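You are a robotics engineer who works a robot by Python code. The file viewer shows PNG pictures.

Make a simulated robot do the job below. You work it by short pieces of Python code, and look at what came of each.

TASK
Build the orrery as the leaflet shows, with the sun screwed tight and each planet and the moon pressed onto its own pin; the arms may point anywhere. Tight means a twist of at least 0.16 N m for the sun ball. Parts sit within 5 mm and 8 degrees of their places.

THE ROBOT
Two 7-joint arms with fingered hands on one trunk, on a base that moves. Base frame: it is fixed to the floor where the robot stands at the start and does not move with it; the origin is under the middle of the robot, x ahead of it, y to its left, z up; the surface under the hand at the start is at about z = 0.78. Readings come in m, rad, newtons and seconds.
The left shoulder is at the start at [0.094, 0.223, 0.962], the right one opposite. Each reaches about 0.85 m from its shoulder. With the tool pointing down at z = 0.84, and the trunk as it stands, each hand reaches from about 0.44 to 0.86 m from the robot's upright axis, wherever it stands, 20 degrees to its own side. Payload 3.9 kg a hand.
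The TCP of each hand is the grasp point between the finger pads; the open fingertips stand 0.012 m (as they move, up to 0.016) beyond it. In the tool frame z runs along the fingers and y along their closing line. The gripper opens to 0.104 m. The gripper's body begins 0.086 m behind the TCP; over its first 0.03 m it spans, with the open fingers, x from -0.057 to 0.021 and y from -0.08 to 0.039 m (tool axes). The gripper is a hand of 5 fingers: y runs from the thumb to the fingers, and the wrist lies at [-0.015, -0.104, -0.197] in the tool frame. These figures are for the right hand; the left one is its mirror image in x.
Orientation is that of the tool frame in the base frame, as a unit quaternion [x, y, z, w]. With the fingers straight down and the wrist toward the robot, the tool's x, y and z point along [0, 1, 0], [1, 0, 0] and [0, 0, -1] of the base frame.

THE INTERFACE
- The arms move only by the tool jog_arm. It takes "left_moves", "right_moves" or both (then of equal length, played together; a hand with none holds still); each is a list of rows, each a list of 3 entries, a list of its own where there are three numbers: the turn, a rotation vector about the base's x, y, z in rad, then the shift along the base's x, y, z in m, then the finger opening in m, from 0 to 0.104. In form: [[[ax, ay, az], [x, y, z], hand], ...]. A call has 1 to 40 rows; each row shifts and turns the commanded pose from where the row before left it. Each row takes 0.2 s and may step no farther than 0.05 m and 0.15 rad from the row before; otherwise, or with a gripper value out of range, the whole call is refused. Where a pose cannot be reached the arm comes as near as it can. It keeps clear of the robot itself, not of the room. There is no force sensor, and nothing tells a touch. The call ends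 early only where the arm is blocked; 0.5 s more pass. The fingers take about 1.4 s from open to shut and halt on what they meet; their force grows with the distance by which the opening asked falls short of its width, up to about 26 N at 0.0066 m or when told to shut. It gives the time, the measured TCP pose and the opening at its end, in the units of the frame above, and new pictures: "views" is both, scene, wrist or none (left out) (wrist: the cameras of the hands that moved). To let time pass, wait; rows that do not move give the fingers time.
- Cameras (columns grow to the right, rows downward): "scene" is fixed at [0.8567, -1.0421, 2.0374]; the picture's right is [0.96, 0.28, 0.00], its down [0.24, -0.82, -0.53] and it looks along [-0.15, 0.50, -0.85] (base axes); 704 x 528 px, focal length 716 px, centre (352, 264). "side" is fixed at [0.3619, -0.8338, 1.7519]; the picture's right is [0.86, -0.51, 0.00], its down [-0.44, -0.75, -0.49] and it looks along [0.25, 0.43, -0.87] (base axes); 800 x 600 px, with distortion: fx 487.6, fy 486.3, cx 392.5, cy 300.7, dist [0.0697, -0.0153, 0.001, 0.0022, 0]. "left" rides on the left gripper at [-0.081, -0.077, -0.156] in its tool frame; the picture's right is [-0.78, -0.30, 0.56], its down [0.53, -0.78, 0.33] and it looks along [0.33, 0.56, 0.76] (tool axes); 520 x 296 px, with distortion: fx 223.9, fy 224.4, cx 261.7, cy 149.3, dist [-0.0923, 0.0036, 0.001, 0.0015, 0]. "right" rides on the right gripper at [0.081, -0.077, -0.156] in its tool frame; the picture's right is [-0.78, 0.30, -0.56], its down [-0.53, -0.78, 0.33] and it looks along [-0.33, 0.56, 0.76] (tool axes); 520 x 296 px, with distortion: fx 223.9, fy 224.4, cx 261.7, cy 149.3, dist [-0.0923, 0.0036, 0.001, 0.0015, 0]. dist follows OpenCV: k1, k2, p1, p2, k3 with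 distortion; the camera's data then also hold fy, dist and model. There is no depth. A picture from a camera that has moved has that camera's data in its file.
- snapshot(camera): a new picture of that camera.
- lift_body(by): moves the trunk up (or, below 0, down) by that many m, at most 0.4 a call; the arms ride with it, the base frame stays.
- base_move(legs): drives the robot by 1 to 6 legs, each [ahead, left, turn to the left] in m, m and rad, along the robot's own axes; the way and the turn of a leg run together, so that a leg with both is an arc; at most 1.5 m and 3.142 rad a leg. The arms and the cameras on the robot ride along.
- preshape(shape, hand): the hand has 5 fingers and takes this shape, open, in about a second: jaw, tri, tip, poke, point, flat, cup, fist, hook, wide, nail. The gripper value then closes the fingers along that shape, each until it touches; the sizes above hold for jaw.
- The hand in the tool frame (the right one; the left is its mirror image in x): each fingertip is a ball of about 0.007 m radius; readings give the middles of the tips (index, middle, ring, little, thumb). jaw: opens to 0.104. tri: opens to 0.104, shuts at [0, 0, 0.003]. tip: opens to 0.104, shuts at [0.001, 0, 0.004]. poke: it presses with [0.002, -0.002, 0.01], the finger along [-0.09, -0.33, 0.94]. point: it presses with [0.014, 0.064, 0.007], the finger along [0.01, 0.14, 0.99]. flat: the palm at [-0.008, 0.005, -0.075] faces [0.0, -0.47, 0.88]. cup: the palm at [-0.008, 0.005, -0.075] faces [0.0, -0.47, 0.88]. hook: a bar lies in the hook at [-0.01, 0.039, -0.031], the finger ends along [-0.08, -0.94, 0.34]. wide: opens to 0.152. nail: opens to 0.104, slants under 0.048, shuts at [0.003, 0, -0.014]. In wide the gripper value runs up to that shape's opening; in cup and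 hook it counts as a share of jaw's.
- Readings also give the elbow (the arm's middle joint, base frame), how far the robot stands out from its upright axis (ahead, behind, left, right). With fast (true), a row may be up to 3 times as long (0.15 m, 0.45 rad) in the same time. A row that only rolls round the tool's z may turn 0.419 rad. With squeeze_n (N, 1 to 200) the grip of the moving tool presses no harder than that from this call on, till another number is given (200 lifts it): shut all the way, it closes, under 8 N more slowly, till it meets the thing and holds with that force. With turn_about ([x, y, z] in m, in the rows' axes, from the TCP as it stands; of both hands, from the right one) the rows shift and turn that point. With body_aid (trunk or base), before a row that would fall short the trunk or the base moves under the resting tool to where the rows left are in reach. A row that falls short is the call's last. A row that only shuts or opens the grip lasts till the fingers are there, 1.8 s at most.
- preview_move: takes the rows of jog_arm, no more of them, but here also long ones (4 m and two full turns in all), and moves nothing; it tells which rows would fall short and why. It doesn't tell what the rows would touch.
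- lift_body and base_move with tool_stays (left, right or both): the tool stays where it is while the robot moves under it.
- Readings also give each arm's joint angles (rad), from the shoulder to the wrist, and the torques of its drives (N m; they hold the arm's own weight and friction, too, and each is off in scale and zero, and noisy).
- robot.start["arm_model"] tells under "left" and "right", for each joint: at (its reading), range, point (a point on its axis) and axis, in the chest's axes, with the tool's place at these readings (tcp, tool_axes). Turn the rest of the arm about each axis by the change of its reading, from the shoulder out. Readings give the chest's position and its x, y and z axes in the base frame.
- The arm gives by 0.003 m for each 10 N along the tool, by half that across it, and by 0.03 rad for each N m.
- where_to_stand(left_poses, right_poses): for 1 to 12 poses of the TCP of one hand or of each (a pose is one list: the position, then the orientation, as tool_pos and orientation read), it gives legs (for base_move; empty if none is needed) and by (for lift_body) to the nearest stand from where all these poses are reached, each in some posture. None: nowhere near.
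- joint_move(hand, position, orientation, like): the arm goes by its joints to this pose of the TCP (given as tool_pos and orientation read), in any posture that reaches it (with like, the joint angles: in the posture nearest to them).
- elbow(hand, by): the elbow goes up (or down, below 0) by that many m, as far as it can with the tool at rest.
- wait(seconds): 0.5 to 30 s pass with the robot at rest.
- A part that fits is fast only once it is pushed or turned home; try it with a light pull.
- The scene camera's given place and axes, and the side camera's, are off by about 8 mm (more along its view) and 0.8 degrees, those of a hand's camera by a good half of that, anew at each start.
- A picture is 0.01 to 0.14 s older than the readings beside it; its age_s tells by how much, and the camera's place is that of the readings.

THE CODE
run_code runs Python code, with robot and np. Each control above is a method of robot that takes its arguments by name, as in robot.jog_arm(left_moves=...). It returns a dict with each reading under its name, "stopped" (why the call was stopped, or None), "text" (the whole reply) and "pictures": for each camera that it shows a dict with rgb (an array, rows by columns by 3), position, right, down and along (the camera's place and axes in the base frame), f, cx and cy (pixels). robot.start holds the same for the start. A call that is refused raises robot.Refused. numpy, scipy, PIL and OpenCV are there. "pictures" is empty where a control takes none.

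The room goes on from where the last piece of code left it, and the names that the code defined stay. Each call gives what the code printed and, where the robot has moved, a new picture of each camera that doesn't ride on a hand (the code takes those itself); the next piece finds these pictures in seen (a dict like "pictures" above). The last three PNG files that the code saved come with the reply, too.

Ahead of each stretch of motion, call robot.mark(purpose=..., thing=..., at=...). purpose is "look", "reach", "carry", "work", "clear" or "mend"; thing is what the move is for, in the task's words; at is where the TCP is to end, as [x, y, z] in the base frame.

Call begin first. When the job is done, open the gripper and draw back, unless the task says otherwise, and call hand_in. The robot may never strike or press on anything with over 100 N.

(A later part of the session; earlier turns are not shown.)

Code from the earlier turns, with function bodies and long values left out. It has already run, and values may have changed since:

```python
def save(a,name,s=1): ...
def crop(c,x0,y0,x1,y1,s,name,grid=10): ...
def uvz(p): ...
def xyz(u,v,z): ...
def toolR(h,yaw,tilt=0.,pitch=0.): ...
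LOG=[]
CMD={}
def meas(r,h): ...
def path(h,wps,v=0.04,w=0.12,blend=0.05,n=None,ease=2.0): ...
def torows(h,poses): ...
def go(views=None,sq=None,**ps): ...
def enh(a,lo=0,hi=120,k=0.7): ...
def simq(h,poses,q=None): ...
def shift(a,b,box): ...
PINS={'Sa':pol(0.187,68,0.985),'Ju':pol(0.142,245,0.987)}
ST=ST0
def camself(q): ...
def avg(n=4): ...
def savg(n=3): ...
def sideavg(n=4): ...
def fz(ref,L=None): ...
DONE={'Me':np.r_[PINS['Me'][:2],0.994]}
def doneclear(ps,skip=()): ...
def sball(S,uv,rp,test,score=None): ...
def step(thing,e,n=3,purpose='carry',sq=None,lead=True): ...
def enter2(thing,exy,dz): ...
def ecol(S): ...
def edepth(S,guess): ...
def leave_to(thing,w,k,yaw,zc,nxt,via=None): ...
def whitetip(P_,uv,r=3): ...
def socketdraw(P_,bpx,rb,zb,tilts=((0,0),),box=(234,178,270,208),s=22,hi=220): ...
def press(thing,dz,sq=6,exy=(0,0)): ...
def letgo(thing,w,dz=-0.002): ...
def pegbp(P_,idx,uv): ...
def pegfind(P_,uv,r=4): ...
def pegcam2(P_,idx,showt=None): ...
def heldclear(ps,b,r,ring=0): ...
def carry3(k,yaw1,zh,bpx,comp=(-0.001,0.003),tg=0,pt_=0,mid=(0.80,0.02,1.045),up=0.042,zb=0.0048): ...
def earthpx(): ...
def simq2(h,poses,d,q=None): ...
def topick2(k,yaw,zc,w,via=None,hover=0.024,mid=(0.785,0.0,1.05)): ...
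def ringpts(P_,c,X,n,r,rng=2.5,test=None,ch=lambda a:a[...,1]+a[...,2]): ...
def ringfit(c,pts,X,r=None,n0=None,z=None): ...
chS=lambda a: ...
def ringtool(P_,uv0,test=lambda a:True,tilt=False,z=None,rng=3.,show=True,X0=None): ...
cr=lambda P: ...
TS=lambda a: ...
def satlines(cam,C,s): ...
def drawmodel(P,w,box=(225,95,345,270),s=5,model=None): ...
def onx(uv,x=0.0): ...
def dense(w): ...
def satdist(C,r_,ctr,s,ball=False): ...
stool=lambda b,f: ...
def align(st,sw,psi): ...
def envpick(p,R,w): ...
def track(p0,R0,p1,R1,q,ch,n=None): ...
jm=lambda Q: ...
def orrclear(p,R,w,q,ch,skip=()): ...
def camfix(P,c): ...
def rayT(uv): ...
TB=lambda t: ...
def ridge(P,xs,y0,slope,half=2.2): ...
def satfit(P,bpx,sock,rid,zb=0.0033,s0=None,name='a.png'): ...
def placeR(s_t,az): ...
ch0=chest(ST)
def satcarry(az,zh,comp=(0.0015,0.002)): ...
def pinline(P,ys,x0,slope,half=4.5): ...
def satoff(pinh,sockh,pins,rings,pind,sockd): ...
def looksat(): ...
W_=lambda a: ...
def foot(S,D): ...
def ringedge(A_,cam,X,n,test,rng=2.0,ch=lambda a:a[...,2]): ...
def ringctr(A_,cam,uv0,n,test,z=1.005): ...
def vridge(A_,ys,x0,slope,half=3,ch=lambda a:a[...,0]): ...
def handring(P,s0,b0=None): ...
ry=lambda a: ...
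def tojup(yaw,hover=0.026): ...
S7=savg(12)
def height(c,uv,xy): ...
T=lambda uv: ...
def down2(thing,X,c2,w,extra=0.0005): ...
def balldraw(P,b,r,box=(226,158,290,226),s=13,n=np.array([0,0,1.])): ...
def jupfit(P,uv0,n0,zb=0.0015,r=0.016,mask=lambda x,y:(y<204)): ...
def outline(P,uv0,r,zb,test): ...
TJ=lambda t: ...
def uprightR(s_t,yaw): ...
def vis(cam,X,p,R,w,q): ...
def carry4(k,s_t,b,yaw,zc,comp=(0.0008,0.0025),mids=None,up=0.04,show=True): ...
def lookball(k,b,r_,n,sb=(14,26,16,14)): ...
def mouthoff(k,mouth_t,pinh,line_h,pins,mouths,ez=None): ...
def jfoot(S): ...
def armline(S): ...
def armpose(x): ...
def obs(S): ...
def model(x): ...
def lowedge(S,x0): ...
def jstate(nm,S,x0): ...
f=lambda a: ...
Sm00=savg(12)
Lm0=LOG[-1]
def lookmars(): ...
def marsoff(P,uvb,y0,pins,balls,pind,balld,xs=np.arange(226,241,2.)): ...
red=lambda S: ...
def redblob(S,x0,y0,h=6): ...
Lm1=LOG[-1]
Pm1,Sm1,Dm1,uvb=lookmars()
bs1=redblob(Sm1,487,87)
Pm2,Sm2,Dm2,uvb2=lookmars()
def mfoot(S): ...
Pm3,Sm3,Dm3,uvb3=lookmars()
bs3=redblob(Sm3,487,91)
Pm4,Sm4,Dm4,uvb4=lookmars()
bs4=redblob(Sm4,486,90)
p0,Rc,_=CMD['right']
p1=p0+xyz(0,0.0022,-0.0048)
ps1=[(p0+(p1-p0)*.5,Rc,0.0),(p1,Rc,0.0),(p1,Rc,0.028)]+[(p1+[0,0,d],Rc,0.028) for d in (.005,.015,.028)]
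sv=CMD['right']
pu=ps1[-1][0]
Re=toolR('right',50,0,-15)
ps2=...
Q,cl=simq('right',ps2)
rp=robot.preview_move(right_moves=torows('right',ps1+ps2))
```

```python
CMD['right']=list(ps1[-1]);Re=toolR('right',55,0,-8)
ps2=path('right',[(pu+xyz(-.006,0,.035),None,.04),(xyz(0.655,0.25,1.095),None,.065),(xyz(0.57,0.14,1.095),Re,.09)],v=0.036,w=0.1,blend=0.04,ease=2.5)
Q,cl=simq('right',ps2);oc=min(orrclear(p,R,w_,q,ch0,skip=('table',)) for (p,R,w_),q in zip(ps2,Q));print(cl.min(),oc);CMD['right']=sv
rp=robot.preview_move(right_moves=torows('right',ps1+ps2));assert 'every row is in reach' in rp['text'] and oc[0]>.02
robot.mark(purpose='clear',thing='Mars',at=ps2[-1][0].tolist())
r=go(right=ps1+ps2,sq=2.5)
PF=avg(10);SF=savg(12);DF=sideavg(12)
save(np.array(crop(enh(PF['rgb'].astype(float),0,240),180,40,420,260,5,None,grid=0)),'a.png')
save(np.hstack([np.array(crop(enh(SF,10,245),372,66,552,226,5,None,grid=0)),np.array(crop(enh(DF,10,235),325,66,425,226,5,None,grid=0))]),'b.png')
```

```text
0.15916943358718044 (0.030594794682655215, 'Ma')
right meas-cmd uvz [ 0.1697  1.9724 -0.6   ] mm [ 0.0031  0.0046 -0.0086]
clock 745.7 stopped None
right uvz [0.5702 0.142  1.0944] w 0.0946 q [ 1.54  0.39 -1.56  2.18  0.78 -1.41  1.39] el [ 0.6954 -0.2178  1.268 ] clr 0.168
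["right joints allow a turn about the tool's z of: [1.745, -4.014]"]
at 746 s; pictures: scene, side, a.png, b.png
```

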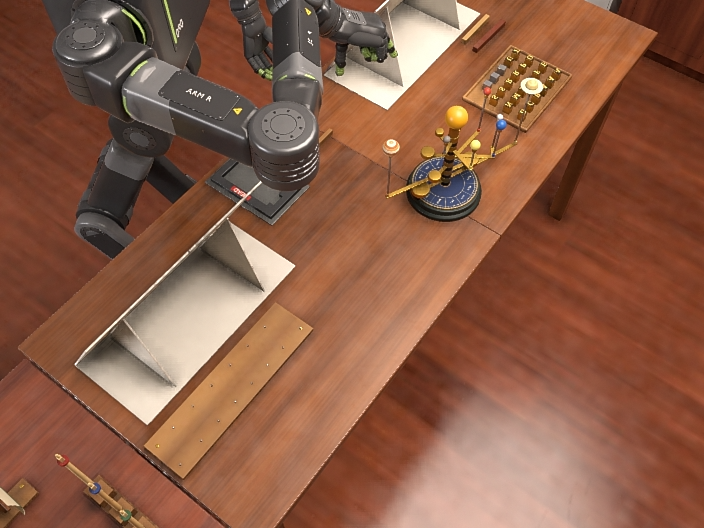

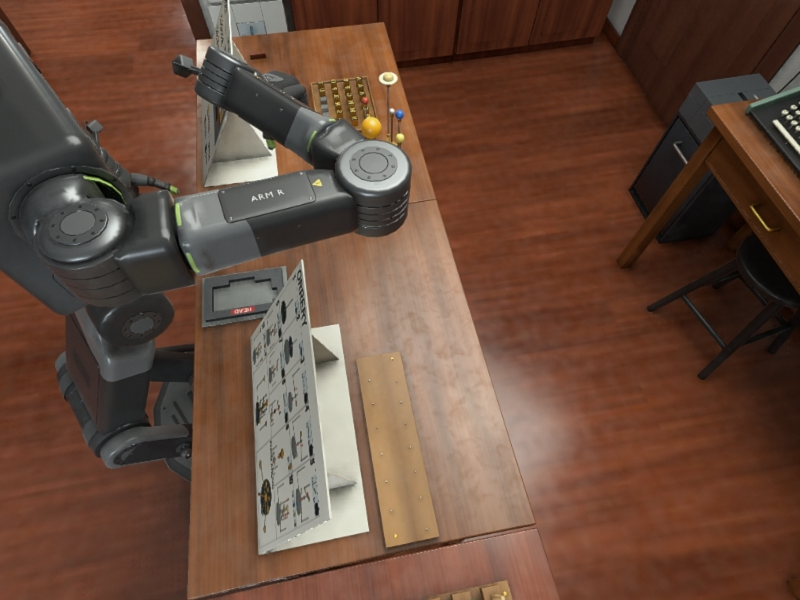

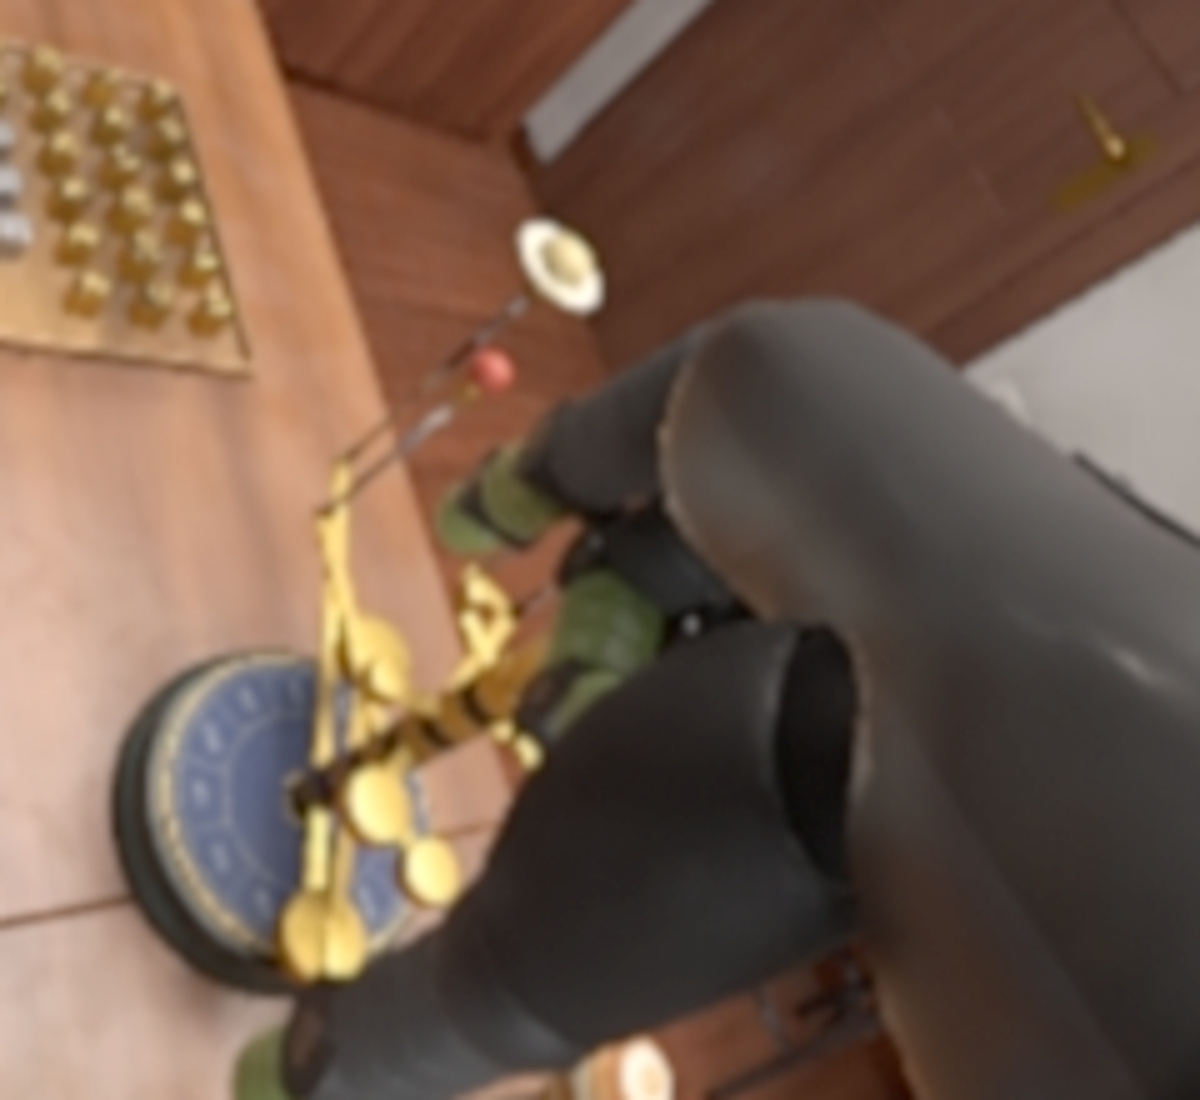

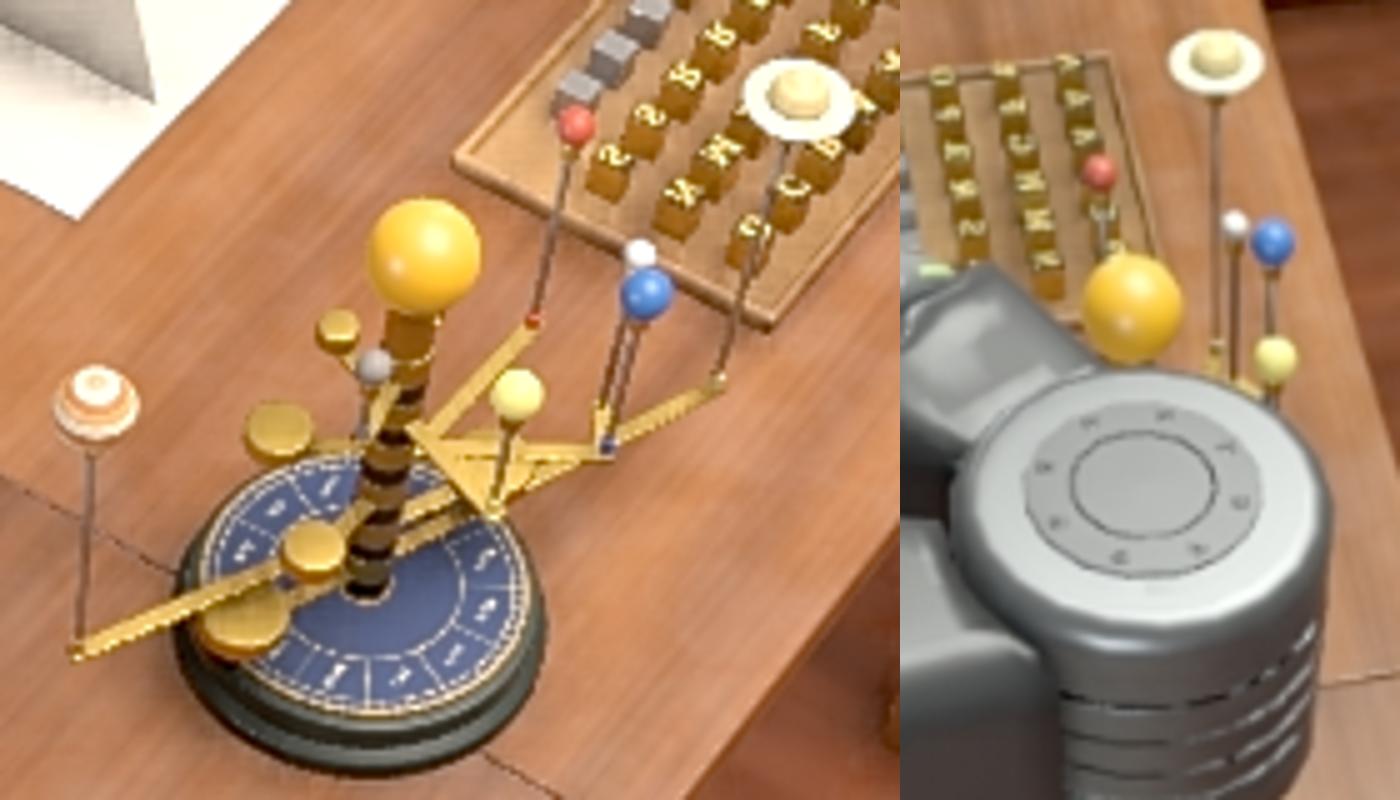

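```python
s0=robot.start['pictures']['scene']['rgb'];s1=SF.round().astype(np.uint8)
save(np.hstack([s0,s1]),'a.png')
for nm,bx in (('leaflet 1',(240,245,296,295)),('leaflet 1 foot',(75,350,150,425)),('leaflet 2',(365,85,400,108)),('leaflet 2 far',(450,5,482,35)),('type tray',(540,58,574,100)),('sticks',(460,12,508,54)),('parts tray',(140,440,195,480)),('dark tray',(255,200,300,226))):
    print(nm,shift(W_(s0),W_(s1),bx).round(2))
print('sun since the moon',shift(W_(Sm00),W_(SF),(444,104,470,130)).round(2),'Saturn',shift(W_(S7),W_(SF),(519,76,543,95)).round(2),'base',shift(W_(S7),W_(SF),(425,200,480,222)).round(2))
print(ST['left_width'],ST['right_width'],uvz(meas(ST,'left')[0]))
```

```text
leaflet 1 [0.01 0.03]
leaflet 1 foot [-0.01 -0.02]
leaflet 2 [ 0.02 -0.01]
leaflet 2 far [-0.  0.]
type tray [0.08 0.03]
sticks [ 0. -0.]
parts tray [ 0.05 -0.04]
dark tray [-0.01  0.01]
sun since the moon [-0.05  0.01] Saturn [0.25 0.21] base [0. 0.]
0.0296 0.0946 [0.2528 0.2624 0.8142]
at 746 s; pictures: a.png
```

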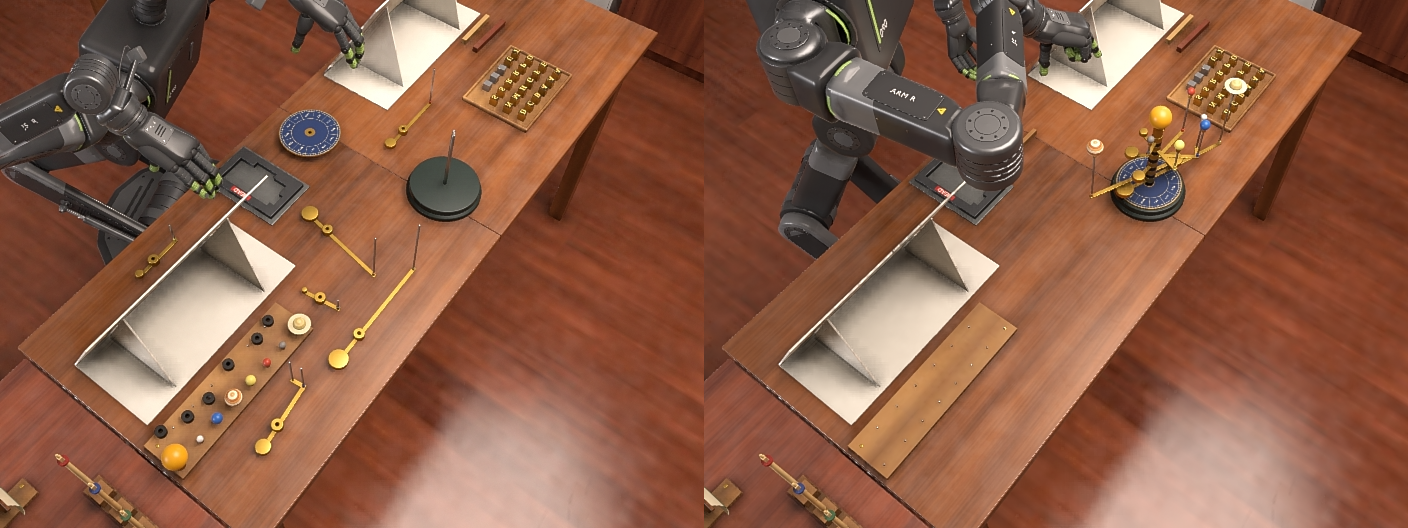

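Request:
hand_in()

```text
Handed in.
```

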